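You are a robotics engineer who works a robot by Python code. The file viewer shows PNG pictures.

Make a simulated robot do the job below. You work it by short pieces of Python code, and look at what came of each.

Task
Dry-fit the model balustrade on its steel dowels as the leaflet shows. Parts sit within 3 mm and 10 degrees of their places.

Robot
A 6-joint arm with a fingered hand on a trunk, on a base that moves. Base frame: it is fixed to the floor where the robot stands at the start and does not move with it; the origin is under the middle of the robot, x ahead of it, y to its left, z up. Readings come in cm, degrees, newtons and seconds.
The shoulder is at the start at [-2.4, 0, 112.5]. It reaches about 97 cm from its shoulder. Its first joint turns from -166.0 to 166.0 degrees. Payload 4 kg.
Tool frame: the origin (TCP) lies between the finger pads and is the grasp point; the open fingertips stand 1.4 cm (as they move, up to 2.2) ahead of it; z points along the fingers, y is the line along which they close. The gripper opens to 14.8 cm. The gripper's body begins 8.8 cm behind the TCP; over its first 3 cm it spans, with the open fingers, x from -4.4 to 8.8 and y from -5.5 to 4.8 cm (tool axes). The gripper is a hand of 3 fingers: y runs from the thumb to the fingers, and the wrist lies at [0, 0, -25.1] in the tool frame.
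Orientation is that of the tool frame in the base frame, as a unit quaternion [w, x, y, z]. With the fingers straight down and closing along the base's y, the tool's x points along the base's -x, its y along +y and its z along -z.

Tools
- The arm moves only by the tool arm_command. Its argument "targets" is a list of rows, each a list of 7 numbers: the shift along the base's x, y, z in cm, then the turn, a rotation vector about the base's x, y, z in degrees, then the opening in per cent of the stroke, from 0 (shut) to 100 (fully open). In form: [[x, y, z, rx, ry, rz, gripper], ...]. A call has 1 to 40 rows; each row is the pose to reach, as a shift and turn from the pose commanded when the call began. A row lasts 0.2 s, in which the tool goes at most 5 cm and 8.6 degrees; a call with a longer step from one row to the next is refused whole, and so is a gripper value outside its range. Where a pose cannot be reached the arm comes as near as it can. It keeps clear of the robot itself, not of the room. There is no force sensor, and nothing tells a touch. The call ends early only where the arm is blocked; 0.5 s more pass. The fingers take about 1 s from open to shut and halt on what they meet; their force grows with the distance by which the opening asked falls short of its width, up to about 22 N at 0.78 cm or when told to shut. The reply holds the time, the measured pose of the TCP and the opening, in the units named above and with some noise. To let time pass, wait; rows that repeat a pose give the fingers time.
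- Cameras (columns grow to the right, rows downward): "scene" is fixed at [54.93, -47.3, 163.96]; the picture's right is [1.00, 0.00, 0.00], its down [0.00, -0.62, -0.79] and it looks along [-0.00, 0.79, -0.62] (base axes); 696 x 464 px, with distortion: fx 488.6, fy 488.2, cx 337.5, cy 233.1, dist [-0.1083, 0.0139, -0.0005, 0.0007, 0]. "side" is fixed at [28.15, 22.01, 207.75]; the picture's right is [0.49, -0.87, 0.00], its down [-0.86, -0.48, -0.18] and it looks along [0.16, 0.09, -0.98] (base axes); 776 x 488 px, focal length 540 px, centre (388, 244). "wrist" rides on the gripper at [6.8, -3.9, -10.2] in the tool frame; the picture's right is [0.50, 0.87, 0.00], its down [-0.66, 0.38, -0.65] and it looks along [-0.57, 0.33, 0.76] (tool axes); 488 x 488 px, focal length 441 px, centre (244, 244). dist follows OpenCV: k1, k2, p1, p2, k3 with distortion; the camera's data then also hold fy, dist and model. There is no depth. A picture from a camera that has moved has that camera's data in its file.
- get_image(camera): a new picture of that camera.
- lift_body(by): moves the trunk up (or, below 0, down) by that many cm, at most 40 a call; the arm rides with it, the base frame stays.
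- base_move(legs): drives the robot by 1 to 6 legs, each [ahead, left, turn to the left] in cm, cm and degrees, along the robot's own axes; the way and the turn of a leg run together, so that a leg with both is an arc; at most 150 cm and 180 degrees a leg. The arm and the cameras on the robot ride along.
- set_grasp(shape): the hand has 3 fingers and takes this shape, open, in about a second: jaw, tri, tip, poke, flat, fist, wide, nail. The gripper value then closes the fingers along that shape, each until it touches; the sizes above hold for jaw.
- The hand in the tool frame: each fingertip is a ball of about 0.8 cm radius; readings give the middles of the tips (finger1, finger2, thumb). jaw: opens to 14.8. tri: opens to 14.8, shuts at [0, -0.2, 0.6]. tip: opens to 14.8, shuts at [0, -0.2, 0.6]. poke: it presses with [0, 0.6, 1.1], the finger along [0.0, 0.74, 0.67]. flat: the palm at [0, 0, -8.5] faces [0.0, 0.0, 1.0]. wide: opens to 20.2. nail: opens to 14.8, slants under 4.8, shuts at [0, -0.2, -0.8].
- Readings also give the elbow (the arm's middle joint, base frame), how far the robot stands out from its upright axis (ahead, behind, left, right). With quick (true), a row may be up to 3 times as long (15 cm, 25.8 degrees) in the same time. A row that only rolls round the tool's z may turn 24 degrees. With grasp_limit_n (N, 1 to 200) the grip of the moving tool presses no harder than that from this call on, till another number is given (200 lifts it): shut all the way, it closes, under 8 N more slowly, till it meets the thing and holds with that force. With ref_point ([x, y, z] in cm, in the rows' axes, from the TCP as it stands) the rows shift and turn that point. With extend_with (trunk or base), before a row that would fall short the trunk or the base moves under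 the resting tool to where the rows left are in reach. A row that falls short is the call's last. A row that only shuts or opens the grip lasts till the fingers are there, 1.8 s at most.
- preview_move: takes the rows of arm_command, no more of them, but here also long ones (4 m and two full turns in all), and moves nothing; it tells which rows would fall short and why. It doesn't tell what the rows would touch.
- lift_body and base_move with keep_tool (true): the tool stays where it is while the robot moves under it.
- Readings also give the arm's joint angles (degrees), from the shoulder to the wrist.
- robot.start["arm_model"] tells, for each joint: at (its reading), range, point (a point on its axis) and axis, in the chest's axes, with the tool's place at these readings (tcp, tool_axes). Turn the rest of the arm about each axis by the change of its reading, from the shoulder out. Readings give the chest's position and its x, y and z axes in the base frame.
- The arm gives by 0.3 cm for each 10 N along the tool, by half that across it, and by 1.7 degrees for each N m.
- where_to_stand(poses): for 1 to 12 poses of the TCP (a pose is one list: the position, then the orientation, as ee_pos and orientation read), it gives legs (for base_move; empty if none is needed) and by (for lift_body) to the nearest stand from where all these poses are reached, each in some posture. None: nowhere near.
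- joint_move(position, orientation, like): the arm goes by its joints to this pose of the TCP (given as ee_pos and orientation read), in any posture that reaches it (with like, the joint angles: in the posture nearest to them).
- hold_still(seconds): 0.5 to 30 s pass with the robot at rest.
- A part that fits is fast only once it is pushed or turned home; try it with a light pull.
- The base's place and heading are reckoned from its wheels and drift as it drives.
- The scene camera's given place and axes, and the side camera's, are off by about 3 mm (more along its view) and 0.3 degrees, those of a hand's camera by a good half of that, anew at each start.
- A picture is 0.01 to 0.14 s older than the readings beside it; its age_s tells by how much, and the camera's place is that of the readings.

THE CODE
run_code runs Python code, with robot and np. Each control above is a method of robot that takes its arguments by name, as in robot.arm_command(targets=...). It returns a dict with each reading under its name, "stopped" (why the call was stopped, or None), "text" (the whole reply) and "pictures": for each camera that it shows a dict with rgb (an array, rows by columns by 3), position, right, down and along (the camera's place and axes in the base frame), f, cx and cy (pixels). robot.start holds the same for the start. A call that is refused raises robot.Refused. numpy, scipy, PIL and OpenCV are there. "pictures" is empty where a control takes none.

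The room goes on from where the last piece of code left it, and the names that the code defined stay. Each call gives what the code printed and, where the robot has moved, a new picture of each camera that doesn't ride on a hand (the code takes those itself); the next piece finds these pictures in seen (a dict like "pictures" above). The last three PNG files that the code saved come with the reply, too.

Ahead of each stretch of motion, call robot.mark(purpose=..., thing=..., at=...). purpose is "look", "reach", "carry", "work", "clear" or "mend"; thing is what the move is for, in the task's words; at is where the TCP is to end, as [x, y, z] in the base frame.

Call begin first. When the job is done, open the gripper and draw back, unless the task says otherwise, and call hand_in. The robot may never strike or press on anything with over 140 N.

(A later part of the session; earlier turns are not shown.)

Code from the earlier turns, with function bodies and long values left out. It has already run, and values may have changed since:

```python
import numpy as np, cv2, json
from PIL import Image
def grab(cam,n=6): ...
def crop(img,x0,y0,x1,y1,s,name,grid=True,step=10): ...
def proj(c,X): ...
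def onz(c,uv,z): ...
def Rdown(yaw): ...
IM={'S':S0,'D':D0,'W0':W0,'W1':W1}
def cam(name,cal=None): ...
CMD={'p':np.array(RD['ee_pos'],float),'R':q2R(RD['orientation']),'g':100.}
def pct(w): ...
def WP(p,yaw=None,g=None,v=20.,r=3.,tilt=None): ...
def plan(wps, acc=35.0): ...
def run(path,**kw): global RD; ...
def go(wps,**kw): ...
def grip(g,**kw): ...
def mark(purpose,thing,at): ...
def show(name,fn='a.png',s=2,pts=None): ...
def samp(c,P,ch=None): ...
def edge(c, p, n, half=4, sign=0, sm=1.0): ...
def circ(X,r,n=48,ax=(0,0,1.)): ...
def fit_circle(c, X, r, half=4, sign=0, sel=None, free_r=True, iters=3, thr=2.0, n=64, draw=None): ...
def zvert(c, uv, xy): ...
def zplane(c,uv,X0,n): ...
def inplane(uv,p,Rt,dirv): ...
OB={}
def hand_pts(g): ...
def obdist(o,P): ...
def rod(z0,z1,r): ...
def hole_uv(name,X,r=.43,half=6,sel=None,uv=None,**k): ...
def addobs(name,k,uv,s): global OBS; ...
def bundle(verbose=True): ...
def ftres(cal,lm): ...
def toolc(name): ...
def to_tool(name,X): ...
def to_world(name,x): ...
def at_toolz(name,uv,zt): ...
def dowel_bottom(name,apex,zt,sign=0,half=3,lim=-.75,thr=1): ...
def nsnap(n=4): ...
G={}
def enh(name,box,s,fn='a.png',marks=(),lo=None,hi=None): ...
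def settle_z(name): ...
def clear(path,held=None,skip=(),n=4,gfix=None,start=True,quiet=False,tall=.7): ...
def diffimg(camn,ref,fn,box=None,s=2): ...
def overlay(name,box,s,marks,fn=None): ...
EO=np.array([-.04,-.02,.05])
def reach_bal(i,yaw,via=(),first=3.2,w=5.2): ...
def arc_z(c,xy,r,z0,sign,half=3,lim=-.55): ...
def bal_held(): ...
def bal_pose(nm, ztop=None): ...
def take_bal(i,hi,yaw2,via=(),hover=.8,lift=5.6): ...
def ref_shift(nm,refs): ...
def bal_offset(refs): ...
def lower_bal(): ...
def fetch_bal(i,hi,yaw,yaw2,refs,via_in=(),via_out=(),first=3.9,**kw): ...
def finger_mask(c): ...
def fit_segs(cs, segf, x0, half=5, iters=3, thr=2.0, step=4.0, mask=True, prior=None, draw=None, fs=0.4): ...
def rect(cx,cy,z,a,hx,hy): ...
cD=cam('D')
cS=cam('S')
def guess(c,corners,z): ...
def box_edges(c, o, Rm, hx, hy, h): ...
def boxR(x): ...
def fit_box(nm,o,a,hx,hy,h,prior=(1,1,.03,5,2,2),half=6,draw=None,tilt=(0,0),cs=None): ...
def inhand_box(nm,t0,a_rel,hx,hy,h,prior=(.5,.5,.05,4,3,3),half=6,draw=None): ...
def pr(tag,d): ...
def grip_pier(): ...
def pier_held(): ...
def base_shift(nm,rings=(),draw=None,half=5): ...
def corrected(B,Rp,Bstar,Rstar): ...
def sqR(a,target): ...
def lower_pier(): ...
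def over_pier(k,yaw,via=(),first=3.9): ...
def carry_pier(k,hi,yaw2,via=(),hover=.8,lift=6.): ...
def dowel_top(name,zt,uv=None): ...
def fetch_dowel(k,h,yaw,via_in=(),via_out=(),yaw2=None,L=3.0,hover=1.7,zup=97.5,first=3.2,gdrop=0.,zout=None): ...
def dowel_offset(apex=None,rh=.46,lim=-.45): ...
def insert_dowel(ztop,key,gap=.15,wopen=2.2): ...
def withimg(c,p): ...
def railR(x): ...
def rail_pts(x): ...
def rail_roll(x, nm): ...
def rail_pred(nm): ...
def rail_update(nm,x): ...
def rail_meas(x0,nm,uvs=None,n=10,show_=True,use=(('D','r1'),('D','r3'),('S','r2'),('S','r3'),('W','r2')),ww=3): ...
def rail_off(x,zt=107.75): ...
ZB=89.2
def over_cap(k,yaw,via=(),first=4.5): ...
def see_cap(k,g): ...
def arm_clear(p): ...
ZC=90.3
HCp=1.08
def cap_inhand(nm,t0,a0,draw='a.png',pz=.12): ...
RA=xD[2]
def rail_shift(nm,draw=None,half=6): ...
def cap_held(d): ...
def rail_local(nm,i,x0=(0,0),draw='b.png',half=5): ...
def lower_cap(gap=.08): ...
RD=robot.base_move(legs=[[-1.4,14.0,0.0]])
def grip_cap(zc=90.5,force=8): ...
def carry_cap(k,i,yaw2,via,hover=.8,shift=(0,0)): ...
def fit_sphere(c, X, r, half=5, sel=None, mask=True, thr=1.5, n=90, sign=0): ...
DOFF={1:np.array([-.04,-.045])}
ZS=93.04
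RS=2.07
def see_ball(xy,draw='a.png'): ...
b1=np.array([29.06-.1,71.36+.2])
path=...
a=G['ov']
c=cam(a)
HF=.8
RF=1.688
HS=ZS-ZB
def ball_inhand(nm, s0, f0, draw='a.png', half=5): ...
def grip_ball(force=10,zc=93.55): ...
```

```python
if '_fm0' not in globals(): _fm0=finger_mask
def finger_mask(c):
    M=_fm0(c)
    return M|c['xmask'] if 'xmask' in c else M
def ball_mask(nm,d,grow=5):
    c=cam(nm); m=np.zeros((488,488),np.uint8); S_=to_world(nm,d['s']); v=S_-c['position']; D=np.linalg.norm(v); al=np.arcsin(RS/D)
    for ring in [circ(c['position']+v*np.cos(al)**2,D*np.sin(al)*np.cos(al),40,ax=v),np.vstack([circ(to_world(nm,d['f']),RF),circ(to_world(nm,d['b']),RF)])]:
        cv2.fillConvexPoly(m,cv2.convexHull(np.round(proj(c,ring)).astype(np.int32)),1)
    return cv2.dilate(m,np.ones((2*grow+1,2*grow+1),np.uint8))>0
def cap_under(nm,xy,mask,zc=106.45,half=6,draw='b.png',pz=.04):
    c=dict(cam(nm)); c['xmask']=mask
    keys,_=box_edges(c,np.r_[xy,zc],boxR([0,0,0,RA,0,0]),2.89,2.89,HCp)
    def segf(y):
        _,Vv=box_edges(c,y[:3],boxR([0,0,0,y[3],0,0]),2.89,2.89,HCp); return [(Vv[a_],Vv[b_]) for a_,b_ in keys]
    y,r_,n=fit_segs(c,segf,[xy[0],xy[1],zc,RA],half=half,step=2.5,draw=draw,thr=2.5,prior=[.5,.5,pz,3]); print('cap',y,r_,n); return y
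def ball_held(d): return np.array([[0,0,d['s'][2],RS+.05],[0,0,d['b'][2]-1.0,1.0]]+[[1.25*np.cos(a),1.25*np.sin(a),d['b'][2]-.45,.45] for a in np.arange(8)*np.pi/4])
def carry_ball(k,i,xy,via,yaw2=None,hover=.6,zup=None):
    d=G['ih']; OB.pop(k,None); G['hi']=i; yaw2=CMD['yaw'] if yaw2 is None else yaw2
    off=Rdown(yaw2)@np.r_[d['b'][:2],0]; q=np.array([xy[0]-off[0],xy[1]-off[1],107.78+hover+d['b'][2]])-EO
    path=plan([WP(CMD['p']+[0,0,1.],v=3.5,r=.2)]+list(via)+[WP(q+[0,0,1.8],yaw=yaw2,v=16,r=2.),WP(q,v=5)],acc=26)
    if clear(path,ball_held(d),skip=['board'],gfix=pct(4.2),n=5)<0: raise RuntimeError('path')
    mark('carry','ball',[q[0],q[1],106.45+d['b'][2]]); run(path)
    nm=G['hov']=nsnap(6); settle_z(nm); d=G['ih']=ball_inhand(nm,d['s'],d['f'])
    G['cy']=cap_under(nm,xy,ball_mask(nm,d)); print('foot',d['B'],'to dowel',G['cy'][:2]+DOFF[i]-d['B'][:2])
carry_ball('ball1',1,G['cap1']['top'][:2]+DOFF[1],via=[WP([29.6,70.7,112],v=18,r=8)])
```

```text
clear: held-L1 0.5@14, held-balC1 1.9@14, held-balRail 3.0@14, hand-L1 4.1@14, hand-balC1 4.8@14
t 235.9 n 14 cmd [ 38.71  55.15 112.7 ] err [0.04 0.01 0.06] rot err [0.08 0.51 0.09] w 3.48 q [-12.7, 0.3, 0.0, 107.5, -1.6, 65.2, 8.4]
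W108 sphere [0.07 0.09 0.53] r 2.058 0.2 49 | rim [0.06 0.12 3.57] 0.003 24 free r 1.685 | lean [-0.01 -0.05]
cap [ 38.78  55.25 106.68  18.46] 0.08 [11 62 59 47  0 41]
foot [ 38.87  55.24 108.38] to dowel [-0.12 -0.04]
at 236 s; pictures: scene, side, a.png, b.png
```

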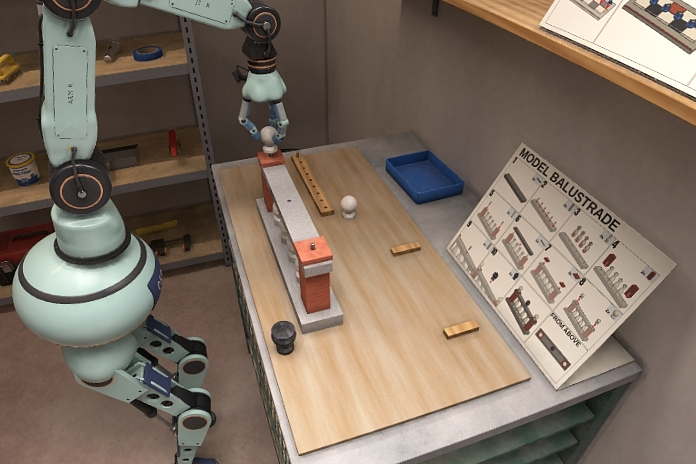

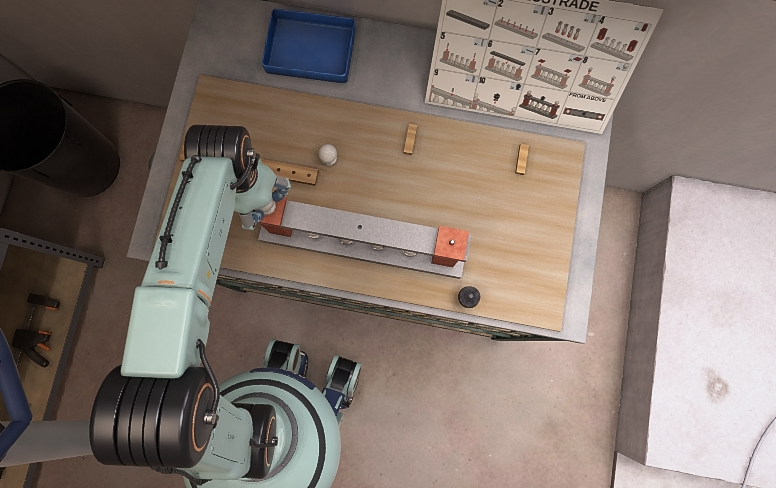

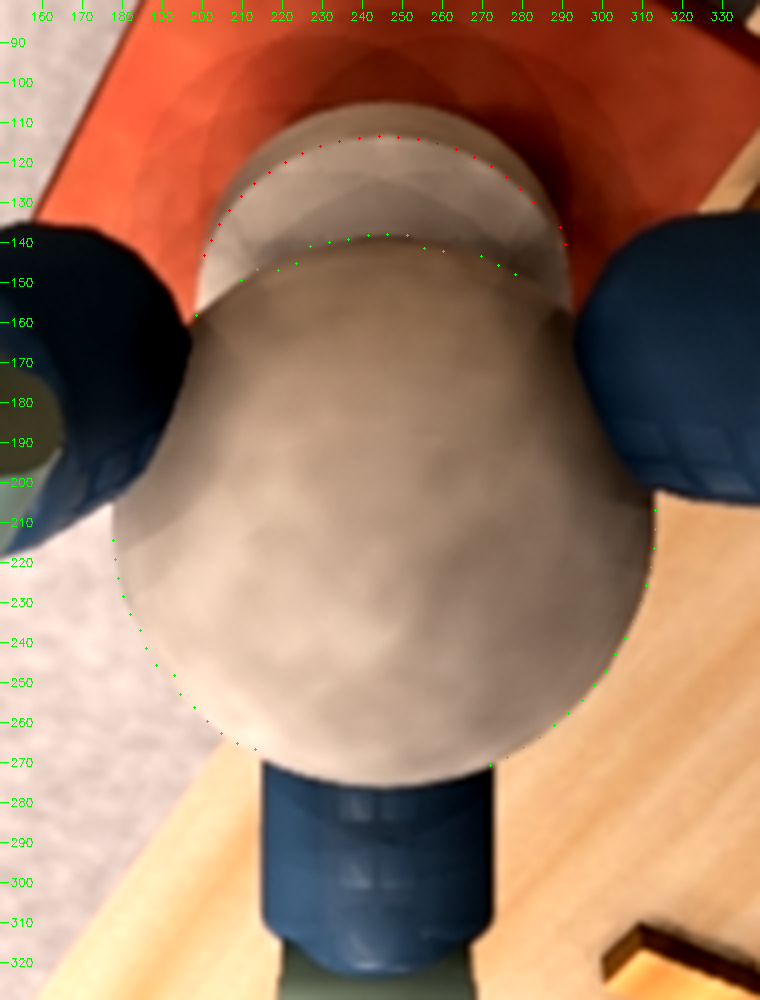

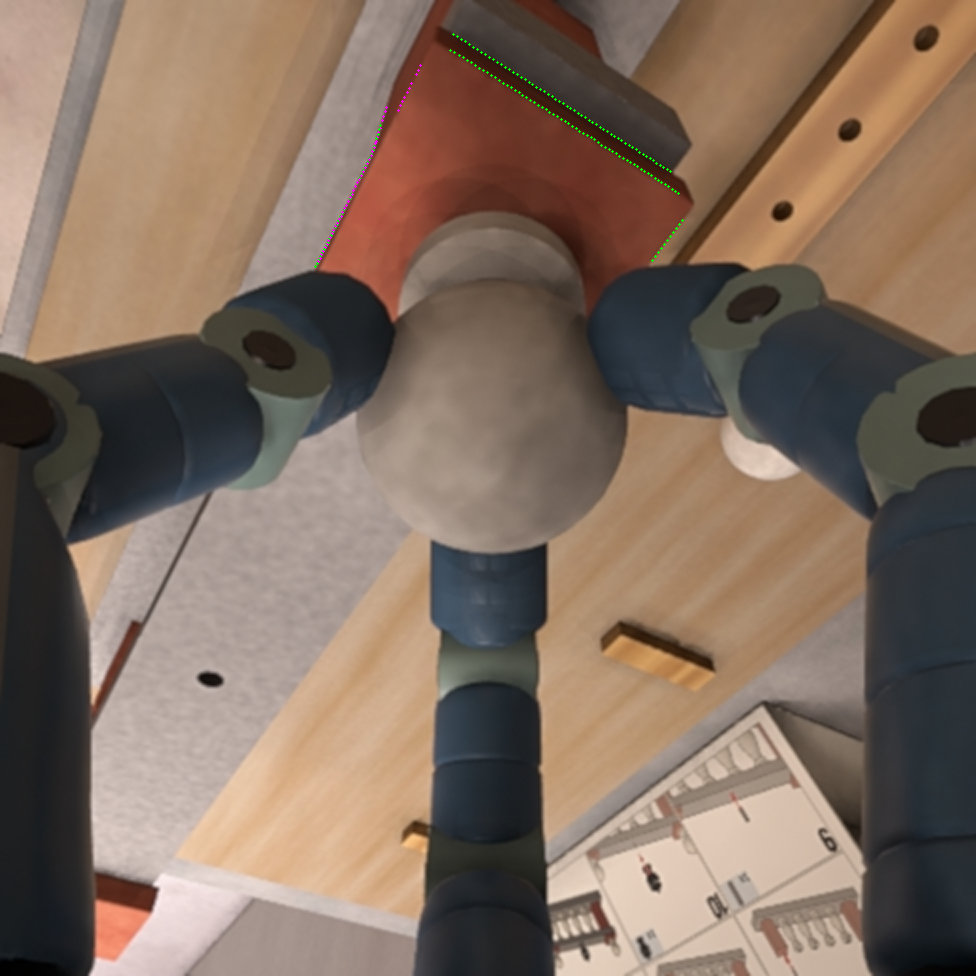

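```python
def cap_under(nm,xy,mask,zc=106.45,half=4,draw='b.png',pz=.04,thin=3.5,keep=1):
    c=dict(cam(nm)); c['xmask']=mask
    keys,Vv=box_edges(c,np.r_[xy,zc],boxR([0,0,0,RA,0,0]),2.89,2.89,HCp); ks=list(keys)
    for a_,b_ in keys:
        if a_[2]==1:   # a thin side face: keep only one of its two edges
            top=(a_[:2]+(0,),b_[:2]+(0,)); A,B,C=proj(c,[Vv[top[0]],Vv[top[1]],(Vv[a_]+Vv[b_])/2]); t=(B-A)/np.linalg.norm(B-A); w=abs(np.cross(t,C-A))
            if w<thin: ks.remove(top if keep==1 else (a_,b_)); print('thin face',round(w,1))
    def segf(y):
        _,Vv=box_edges(c,y[:3],boxR([0,0,0,y[3],0,0]),2.89,2.89,HCp); return [(Vv[a_],Vv[b_]) for a_,b_ in ks]
    y,r_,n=fit_segs(c,segf,[xy[0],xy[1],zc,RA],half=half,step=2.5,draw=draw,thr=2.5,prior=[.5,.5,pz,3]); print('cap',y,r_,n); G['segs']=segf(y); return y
nm=G['hov']; d=G['ih']; M=ball_mask(nm,d)
for keep in(0,1):
    for pz in(.003,.04): y=cap_under(nm,[38.8,55.2],M,pz=pz,keep=keep)
y=cap_under(nm,[38.8,55.2],M,pz=.003,keep=1); c=cam(nm)
_,Vv=box_edges(c,y[:3],boxR([0,0,0,y[3],0,0]),2.89,2.89,HCp)
P0=np.vstack([proj(c,np.linspace(Vv[a_],Vv[b_],30)) for a_,b_ in box_edges(c,y[:3],boxR([0,0,0,y[3],0,0]),2.89,2.89,HCp)[0]])
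enh(nm,(150,5,355,145),6,marks=[(P0,(0,255,0))])
```

```text
thin face 1.7
cap [ 38.81  55.2  106.45  18.42] 0.09 [12 61 59 48  0]
thin face 1.7
cap [ 38.78  55.25 106.69  18.44] 0.06 [11 62 59 47  0]
thin face 1.7
cap [ 38.88  55.22 106.45  18.37] 0.1 [11 61 59  0 50]
thin face 1.7
cap [ 38.87  55.23 106.5   18.44] 0.07 [11 61 59  0 47]
thin face 1.7
cap [ 38.88  55.22 106.45  18.37] 0.1 [11 61 59  0 50]
at 236 s; pictures: b.png, a.png
```

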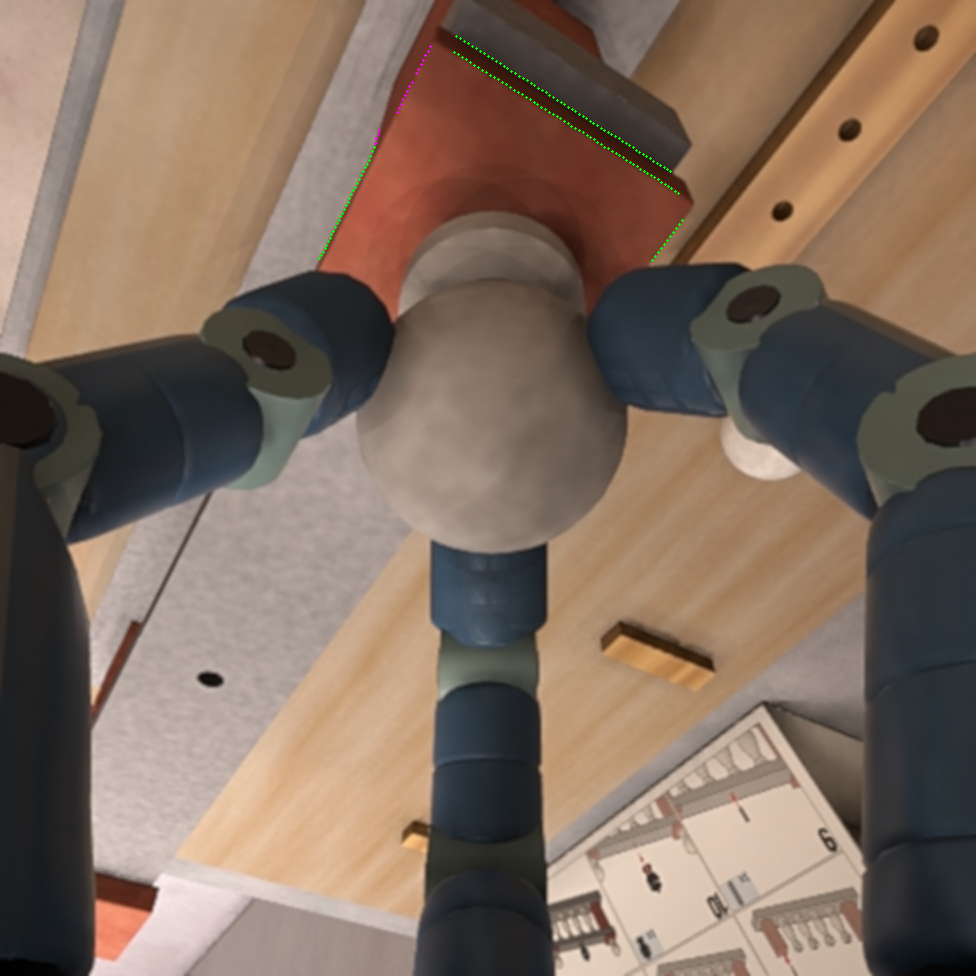

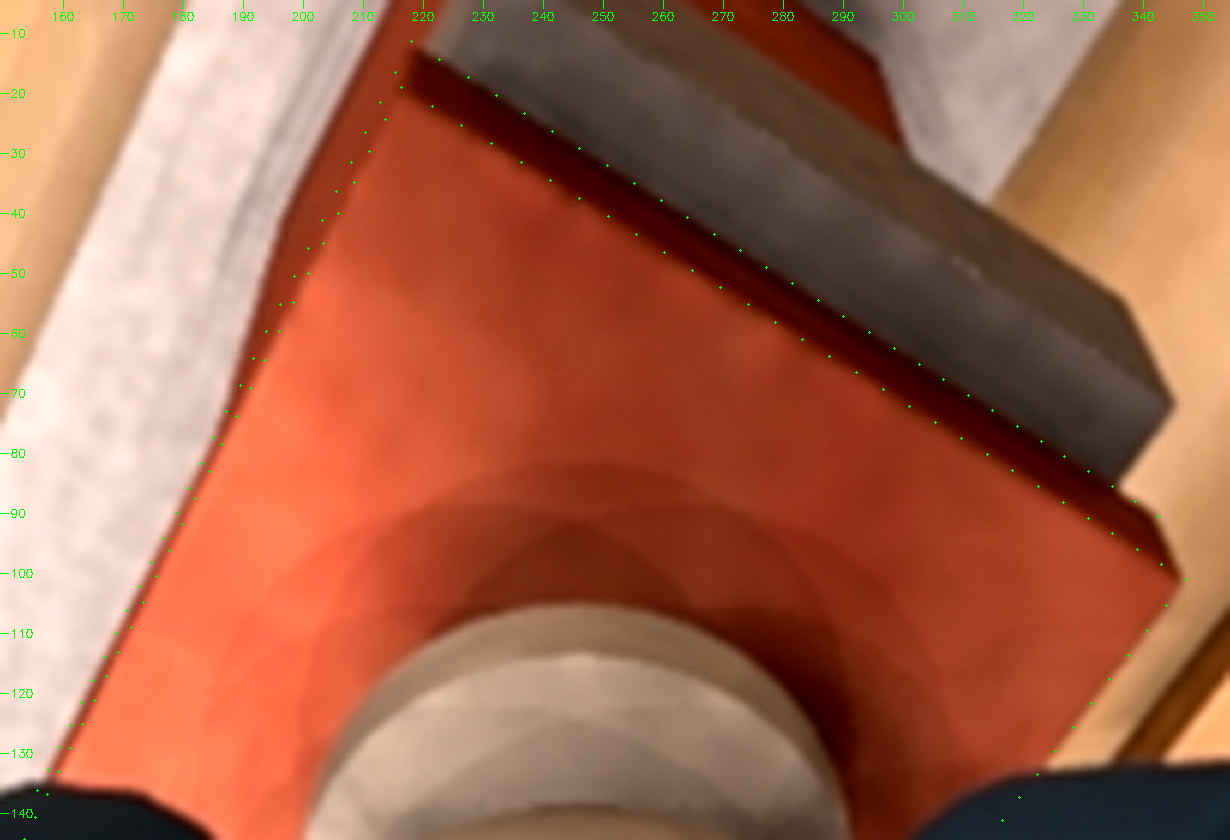

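```python
def lower_ball(tg,zc=106.45,gap=.06,wopen=6.6):
    d=G['ih']; i=G['hi']; dxy=np.array(tg)-d['B'][:2]; p=CMD['p']+np.r_[dxy,zc+gap-d['B'][2]]; print('corr',dxy)
    go([WP(p+[0,0,1.55],v=1.2,r=.05),WP(p+[0,0,1.0],v=1.3,r=.05),WP(p,v=2.2)])
    a=nsnap(); settle_z(a); d1=ball_inhand(a,d['s'],d['f'],draw=None,half=7); show(a,'b.png',pts={})
    if np.linalg.norm(d1['s']-d['s'])>.18 or np.linalg.norm(d1['f']-d['f'])>.2: raise RuntimeError('rode up')
    mark('clear','ball',CMD['p']+[0,0,4.5]); grip(pct(wopen)); r=G['rel']=nsnap(); settle_z(r); z=toolc(r)[0][2]
    d2=ball_inhand(r,np.r_[d1['s'][:2],z-zc-HS],np.r_[d1['f'][:2],z-zc-HF]); G['ball%d'%i]=d2
    y=cap_under(r,tg,ball_mask(r,d2),pz=.02,draw='c.png'); print('foot - cap',d2['F'][:2]-y[:2])
    OB['balB%d'%i]=('cyl',d2['S'][:2].copy(),2.1,zc+HS+RS)
lower_ball(np.array([38.88,55.22])+DOFF[1])
```

```text
corr [-0.03 -0.07]
t 237.4 n 6 cmd [ 38.69  55.08 110.82] err [ 0.09 -0.04  0.24] rot err [0.27 0.37 0.25] w 3.48 q [-12.6, 1.1, 0.0, 109.5, -1.6, 62.3, 8.4]
W109 sphere [0.05 0.1  0.53] r 2.067 0.27 48 | rim [0.06 0.12 3.57] 0.001 25 free r 1.694 | lean [-0.03 -0.25]
t 238.5 n 1 cmd [ 38.69  55.08 110.82] err [-0.01 -0.09  0.02] rot err [0.01 0.41 0.25] w 6.58 q [-12.6, 1.2, 0.0, 109.7, -1.6, 62.1, 8.4]
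W110 sphere [-0.08  0.18  0.58] r 2.108 0.21 75 | rim [-0.02  0.17  3.62] 0.005 25 free r 1.716 | lean [ 1.07 -1.15]
thin face 2.4
cap [ 38.79  55.3  106.48  18.55] 0.1 [16 66 63 10 36]
foot - cap [ 0.02 -0.1 ]
at 239 s; pictures: scene, side, b.png, a.png, c.png
```

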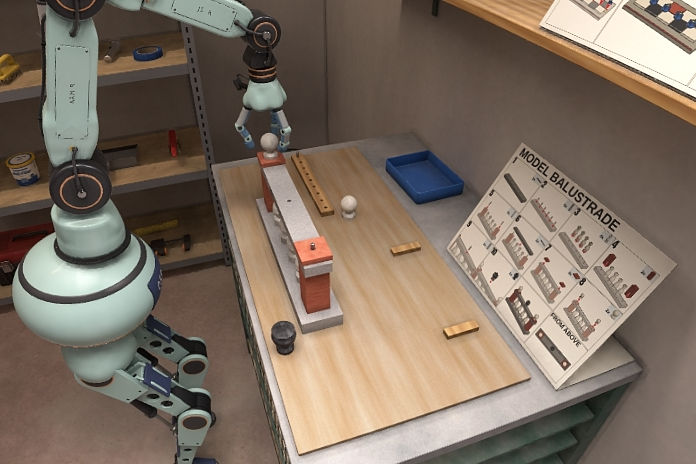

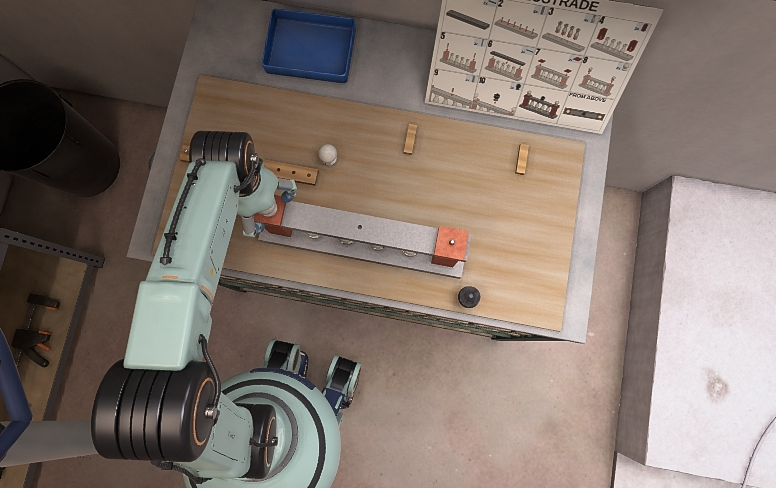

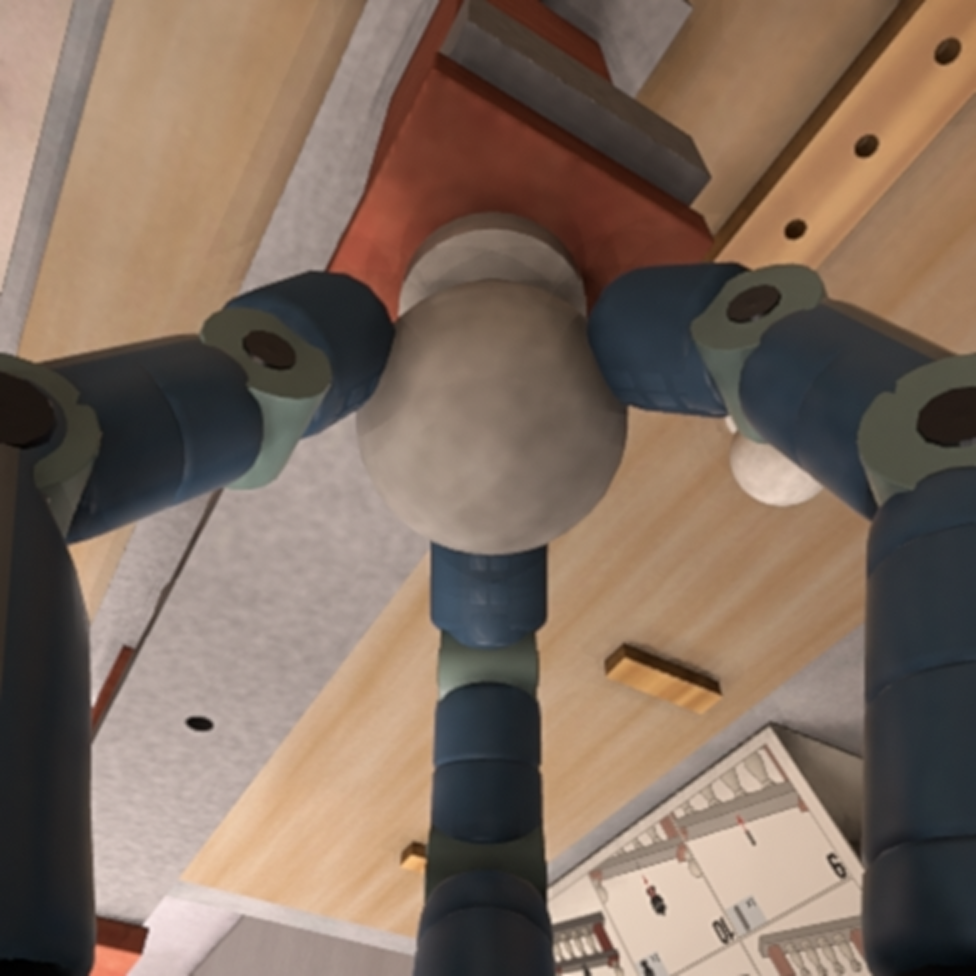

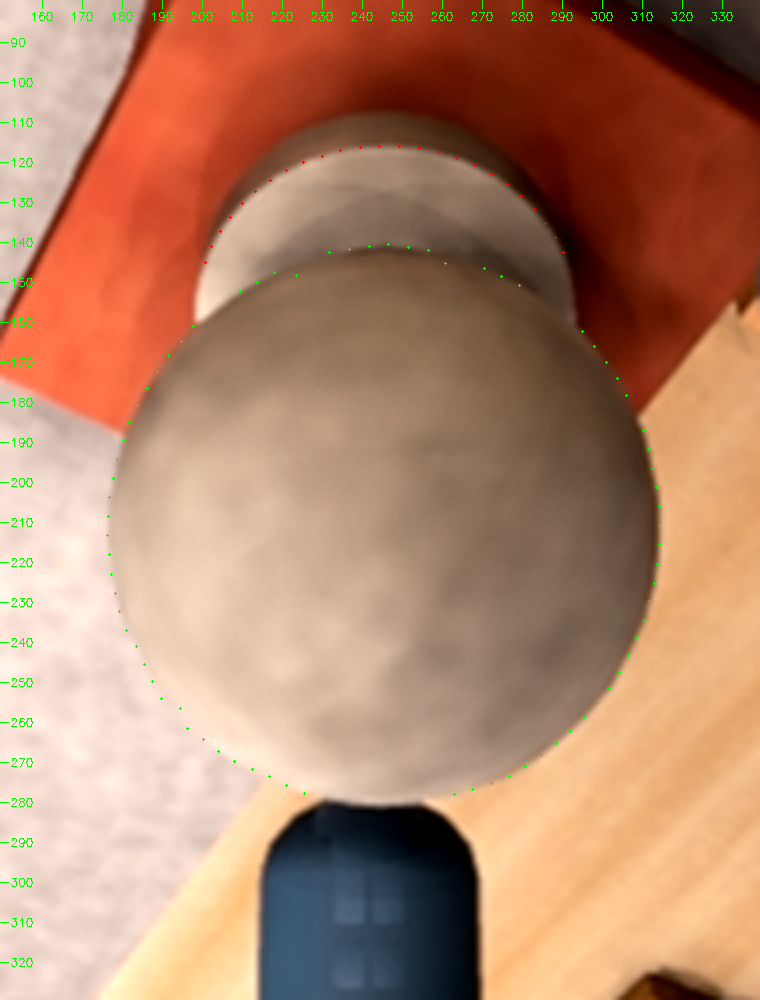

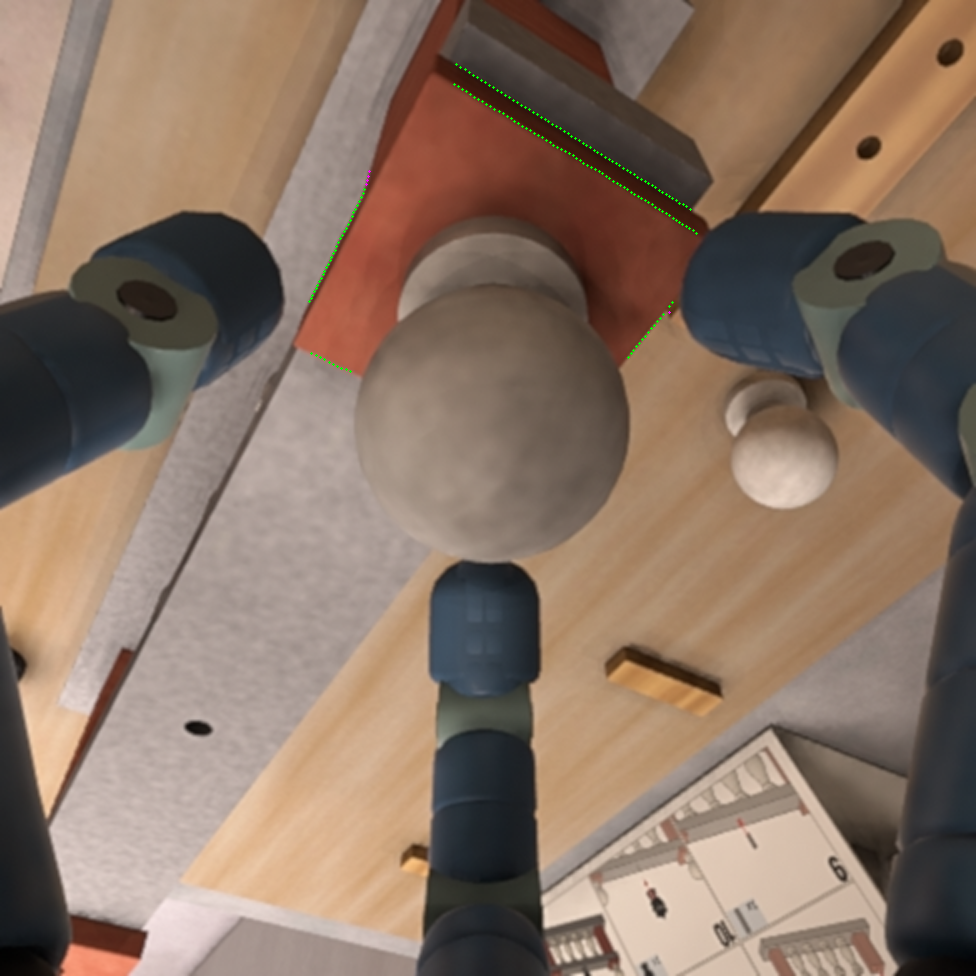

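```python
S1=withimg(cS,grab('scene',24)); D1=withimg(cD,grab('side',12))
f=S1['f32'] if 'f32' in S1 else S1['rgb']
crop(np.clip(f,0,255).astype(np.uint8),240,122,300,190,14,'a.png')
r=G['rel']; M=ball_mask(r,G['ball1'])
for nm in ['W108','W109','W110']:
    dd=G['ball1'] if nm=='W110' else G['ih']
    y=cap_under(nm,[38.82,55.25],ball_mask(nm,dd),pz=1.,draw=None); print(nm,to_tool(nm,y[:3]),toolc(nm)[0],IM[nm]['rd']['ee_pos'])
print(ZC,HCp)
```

```text
thin face 1.7
cap [ 38.87  55.23 106.51  18.44] 0.06 [11 61 59  0 47]
W108 [0.04 0.13 6.24] [ 38.81  55.14 112.75] [38.75, 55.16, 112.76]
thin face 2.6
cap [ 38.8   55.2  106.52  18.46] 0.09 [ 0 65 63  0 46]
W109 [0.11 0.25 4.4 ] [ 38.63  55.   110.93] [38.78, 55.04, 111.06]
thin face 2.4
cap [ 38.79  55.3  106.49  18.55] 0.1 [16 66 63 10 36]
W110 [0.08 0.19 4.38] [ 38.67  55.15 110.87] [38.68, 54.99, 110.84]
90.3 1.08
at 239 s; pictures: a.png
```

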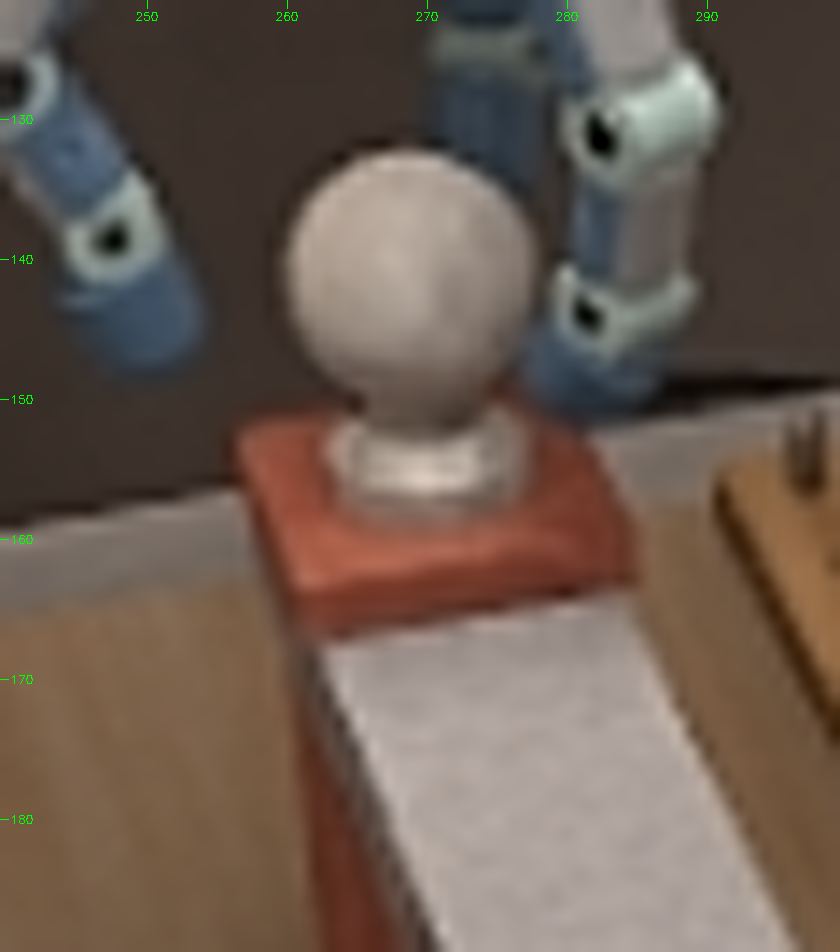

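```python
def gap_scene(Sx,nm,dd,capxyz):
    keys,_=box_edges(Sx,np.array(capxyz),boxR([0,0,0,RA,0,0]),2.89,2.89,HCp)
    def segf(y):
        _,Vv=box_edges(Sx,np.r_[y[:2],capxyz[2]],boxR([0,0,0,RA,0,0]),2.89,2.89,HCp); out=[]
        for a_,b_ in keys:
            A,B=Vv[a_],Vv[b_]
            if a_[1]==1 and b_[1]==1: out+= [(A+(B-A)*.78,B)]      # far edge: only its free end
            elif a_[0]==-1 and b_[0]==-1: continue                  # thin side
            elif a_[0]==1 and b_[0]==1: out.append((A+(B-A)*.45,B))
            else: out.append((A,B))
        return out
    y,r_,n=fit_segs(Sx,segf,capxyz[:2],half=2,step=1,thr=1.5,mask=False); sh=np.r_[y-capxyz[:2],0]; print('scene cap shift',sh,r_,n)
    d,al,e,E=fit_sphere(Sx,dd['S']+sh,RS,half=2.5,mask=False,sel=lambda n,p:n[1]<.5,sign=-1)
    c=cam(nm); dw=dd['S']-c['position']; dw/=np.linalg.norm(dw)
    A=np.stack([dw,-d],1); t=np.linalg.lstsq(A,Sx['position']-sh-c['position'],rcond=None)[0]; P1=c['position']+t[0]*dw; P2=Sx['position']-sh+t[1]*d
    print('sphere',P1,P2,'r scene',t[1]*np.sin(al),'height over cap',(P1[2]+P2[2])/2-capxyz[2],'xy off',(P1+P2)[:2]/2-capxyz[:2])
    return segf(y),E
sg,E=gap_scene(S1,'W110',G['ball1'],np.array([38.79,55.3,106.49]))
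IM['tmpS']=S1; enh('tmpS',(250,126,292,172),20,marks=[(E,(0,255,0)),(np.vstack([proj(S1,np.linspace(A,B,12)) for A,B in sg]),(0,255,255))])
```

```text
scene cap shift [ 0.14 -0.3   0.  ] 0.06 [ 7  5 21 24]
sphere [ 38.76  55.23 110.49] [ 38.77  55.24 110.5 ] r scene 1.9849134360070153 height over cap 4.0039460362914525 xy off [-0.03 -0.06]
at 239 s; pictures: a.png
```

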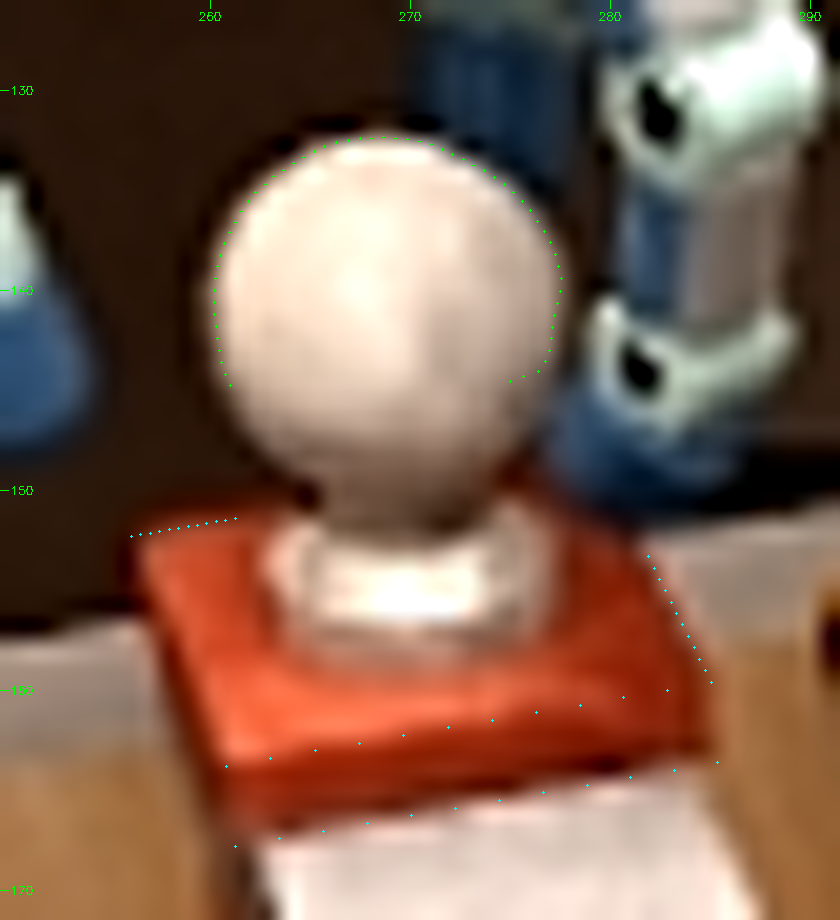

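```python
d=G['ih']; c=cam('W108')
o=fit_circle(c,d['B'],RF,half=3,sel=lambda n,p:n[1]<-.55,thr=1,free_r=False); print('bottom circle vs rim',o[0]-d['F'],o[2],len(o[3]))
E=o[3]; 
for hf in(.7,.8,.9):
    Q=np.array([onz(c,e,d['F'][2]-hf) for e in E]); print(hf,np.median(np.linalg.norm(Q[:,:2]-d['F'][:2],axis=1)))
sh=np.array([.14,-.3,0]); cw=cam('W110'); F=G['ball1']['F']
# red-minus-blue picture separates the grey foot from the red cap
Sr=dict(S1); q=S1['f32']; k=(q[...,0]-q[...,2]); Sr['f32']=np.stack([k,k,k],-1)
for g in(0,.1,.2):
    o=fit_circle(cw,np.r_[F[:2],106.49+g+HF],RF,half=3,sel=lambda n,p:n[1]<-.3,thr=1,sign=-1,free_r=False); X=np.r_[o[0][:2],106.49+g]
    for Sx in(S1,Sr):
        P=proj(Sx,circ(X+sh,RF,72)); ctr=proj(Sx,X+sh)[0]; rs=[]
        for p in P:
            n=(p-ctr)*[1,3.5]; n/=np.linalg.norm(n)
            if n[1]>.85:
                e,m=edge(Sx,p,n,1.5,sm=.6)
                if m>1: rs.append((e-p)@n)
        print(g,X,len(rs),np.round(np.median(rs),2),end=' | ')
    print()
Z=[]
for g,col in((0,(0,255,0)),(.2,(0,0,255))):
    o=fit_circle(cw,np.r_[F[:2],106.49+g+HF],RF,half=3,sel=lambda n,p:n[1]<-.3,thr=1,sign=-1,free_r=False); Z.append((proj(S1,circ(np.r_[o[0][:2],106.49+g]+sh,RF,40)),col))
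enh('tmpS',(254,144,288,170),30,marks=Z)
```

```text
bottom circle vs rim [ 0.03 -0.03 -0.8 ] 0.0017384875273429115 20
0.7 1.6873170660630201
0.8 1.6533296616298405
0.9 1.6187529477955809
0 [ 38.8   55.21 106.49] 8 -0.18 | 0 [ 38.8   55.21 106.49] 18 -0.32 | 
0.1 [ 38.77  55.24 106.59] 1 -0.26 | 0.1 [ 38.77  55.24 106.59] 18 0.12 | 
numpy/_core/fromnumeric.py:3860: RuntimeWarning: Mean of empty slice.
  return _methods._mean(a, axis=axis, dtype=dtype,
numpy/_core/_methods.py:144: RuntimeWarning: invalid value encountered in scalar divide
  ret = ret.dtype.type(ret / rcount)
0.2 [ 38.74  55.27 106.69] 0 nan | 0.2 [ 38.74  55.27 106.69] 18 0.55 |
at 239 s; pictures: a.png
```

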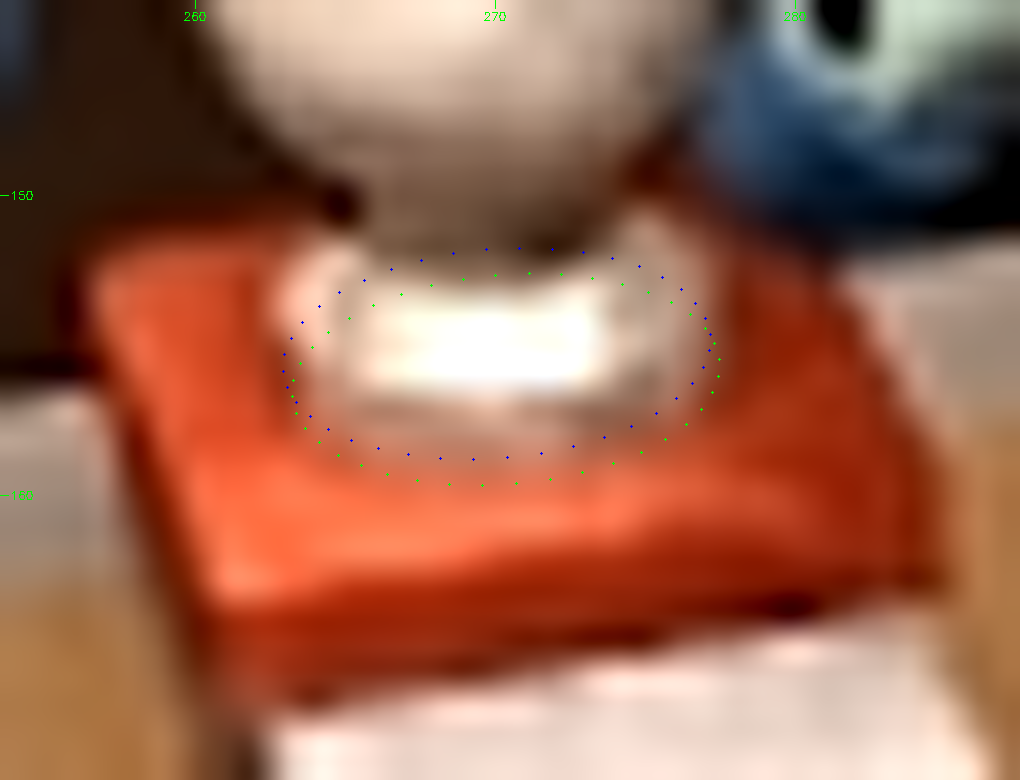

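```python
A=enh('W105',(100,335,225,420),11,fn=None,lo=10,hi=170); B=enh('W106',(100,380,225,465),11,fn=None,lo=10,hi=170)
Image.fromarray(A).save('a.png'); Image.fromarray(B).save('b.png')
enh('W104',(215,35,405,215),6,fn='c.png',lo=10,hi=170)
```

```text
at 239 s; pictures: a.png, b.png, c.png
```

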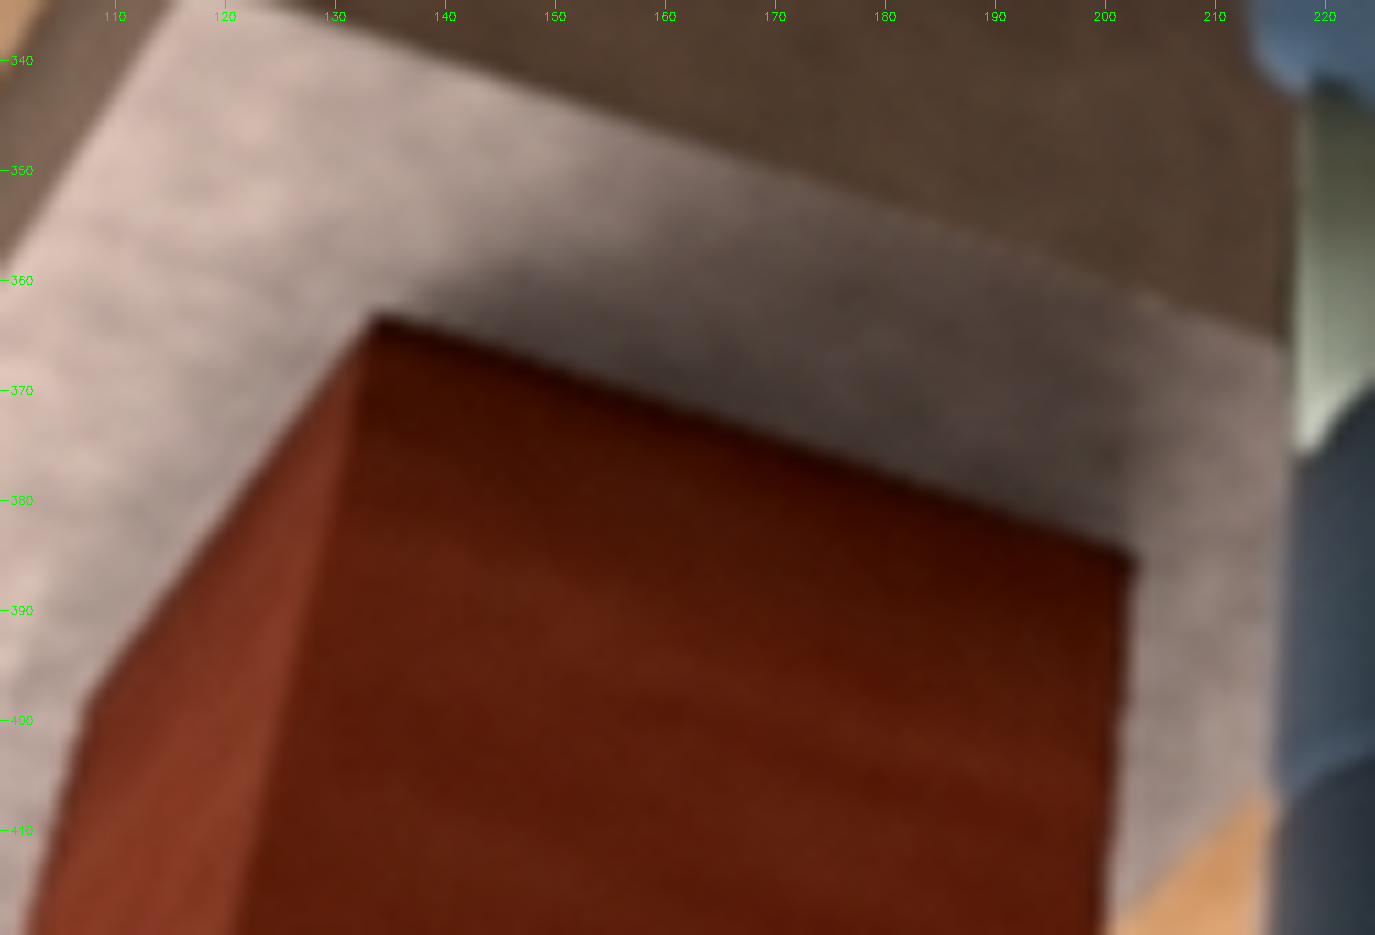

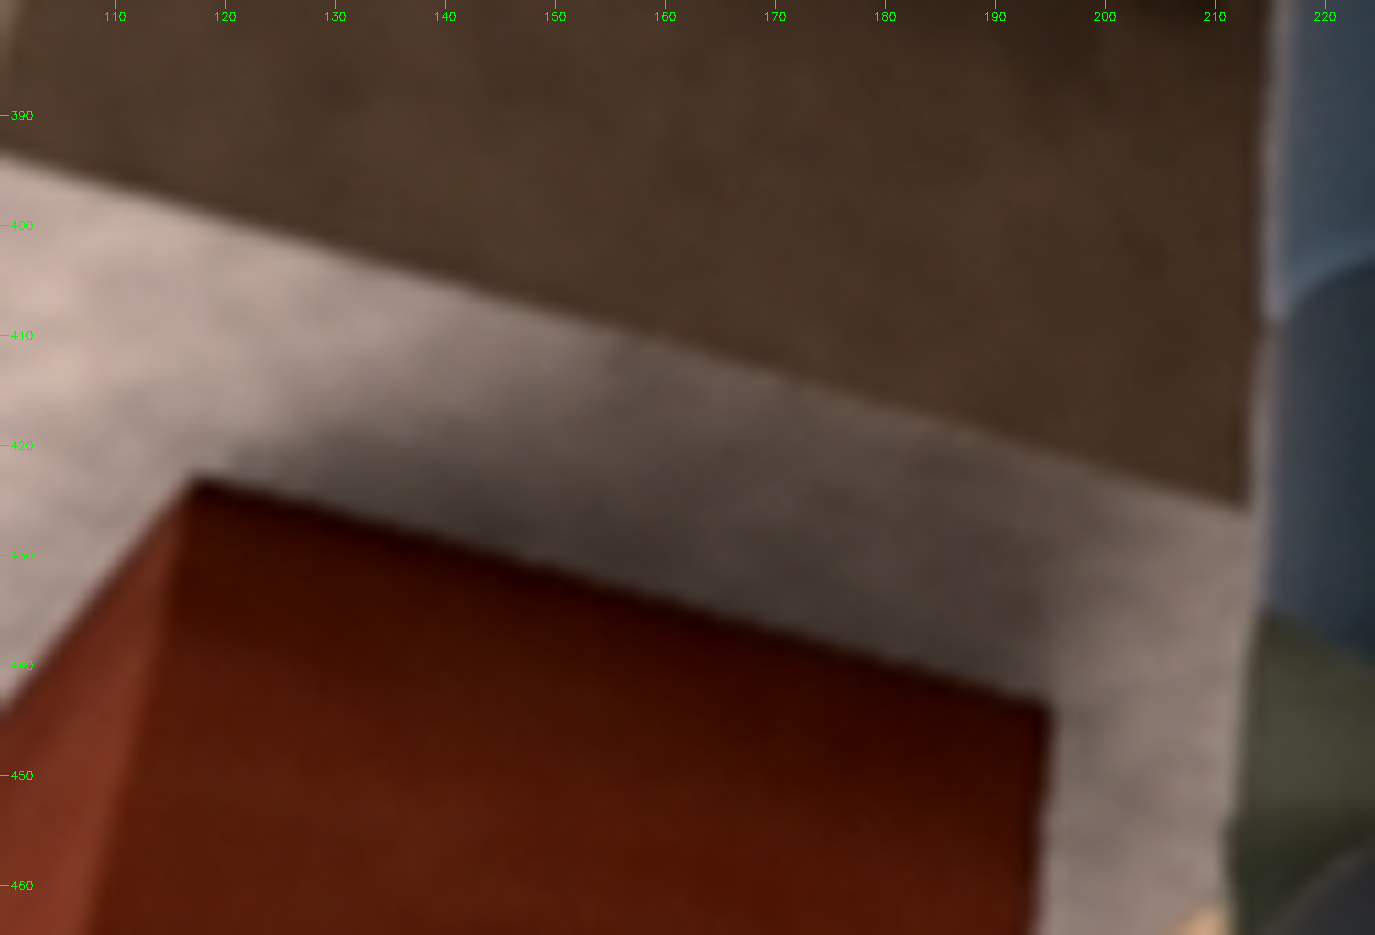

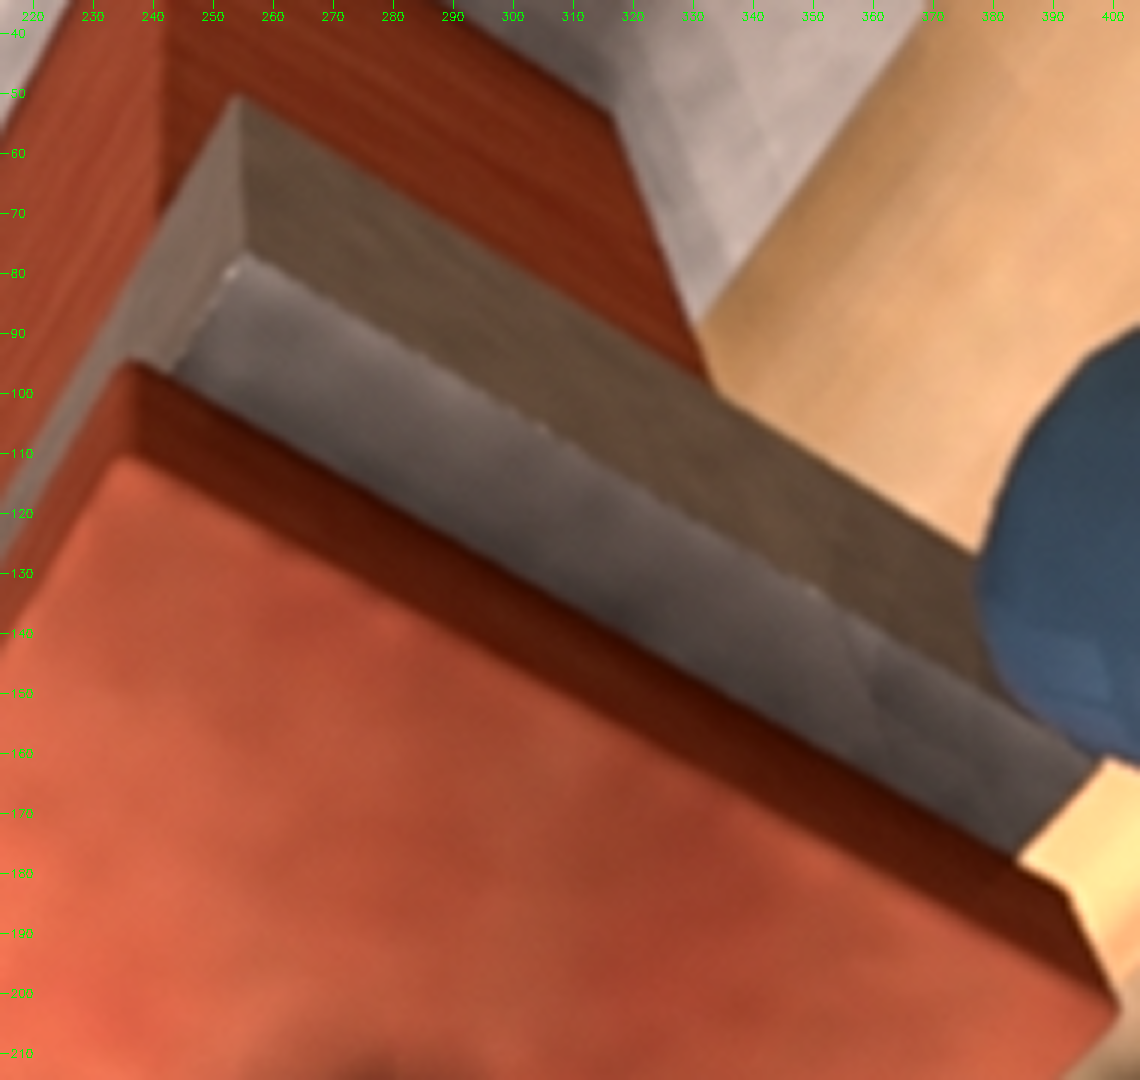

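```python
c=cam('W95'); d6=G['cap6']; T=d6['top']
enh('W95',(235,205,290,272),12,fn='b.png',marks=[(proj(c,circ(T,.48)),(0,255,0)),(proj(c,circ(T+[0,0,1.27],.22)),(255,0,0)),(proj(c,circ(T+[0,0,1.12],.4)),(0,0,255))]); print(T,IM['W95']['cmd']['yaw'])
b2=np.array([57.38,54.62]); p0=CMD['p'].copy(); OB['ball2']=('cyl',b2,2.1,95.1); OB['balB1']=('cyl',np.array([38.8,55.22]),2.1,112.45)
path=plan([WP(p0+[0,0,5.2],v=10,r=1.8),WP([53,54.7,114],v=22,r=6,g=pct(6.8)),WP(np.r_[b2,101.5],v=20,r=2.5),WP(np.r_[b2,97.3],v=9)])
print(clear(path,n=6), arm_clear(np.r_[b2,93.5]))
if clear(path,quiet=True)>0:
    mark('reach','ball',[b2[0],b2[1],93.6]); run(path); see_ball(b2)
```

```text
[ 50.36  20.95 106.49] 17.446117624966174
clear: hand-balB1 1.0@0, hand-ball2 1.8@12, hand-balC1 3.0@0, hand-L1 3.5@0, hand-balRail 4.0@0, hand-rack 5.5@12
0.9943324382636872 (array([ 28.8 ,  45.65, 136.32]), [(np.float64(6.2), 'balB1'), (np.float64(10.2), 'balC1')])
t 241.3 n 12 cmd [57.38 54.62 97.3 ] err [ 0.04 -0.06  0.  ] rot err [0.01 0.41 0.25] w 6.75 q [-3.2, 34.1, 0.0, 81.0, -0.3, 57.6, -1.4]
W111 ball [57.53 54.63 93.04] r 2.082 0.16 59 tool [0.06 0.13 4.35]
at 241 s; pictures: scene, side, b.png, a.png
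```

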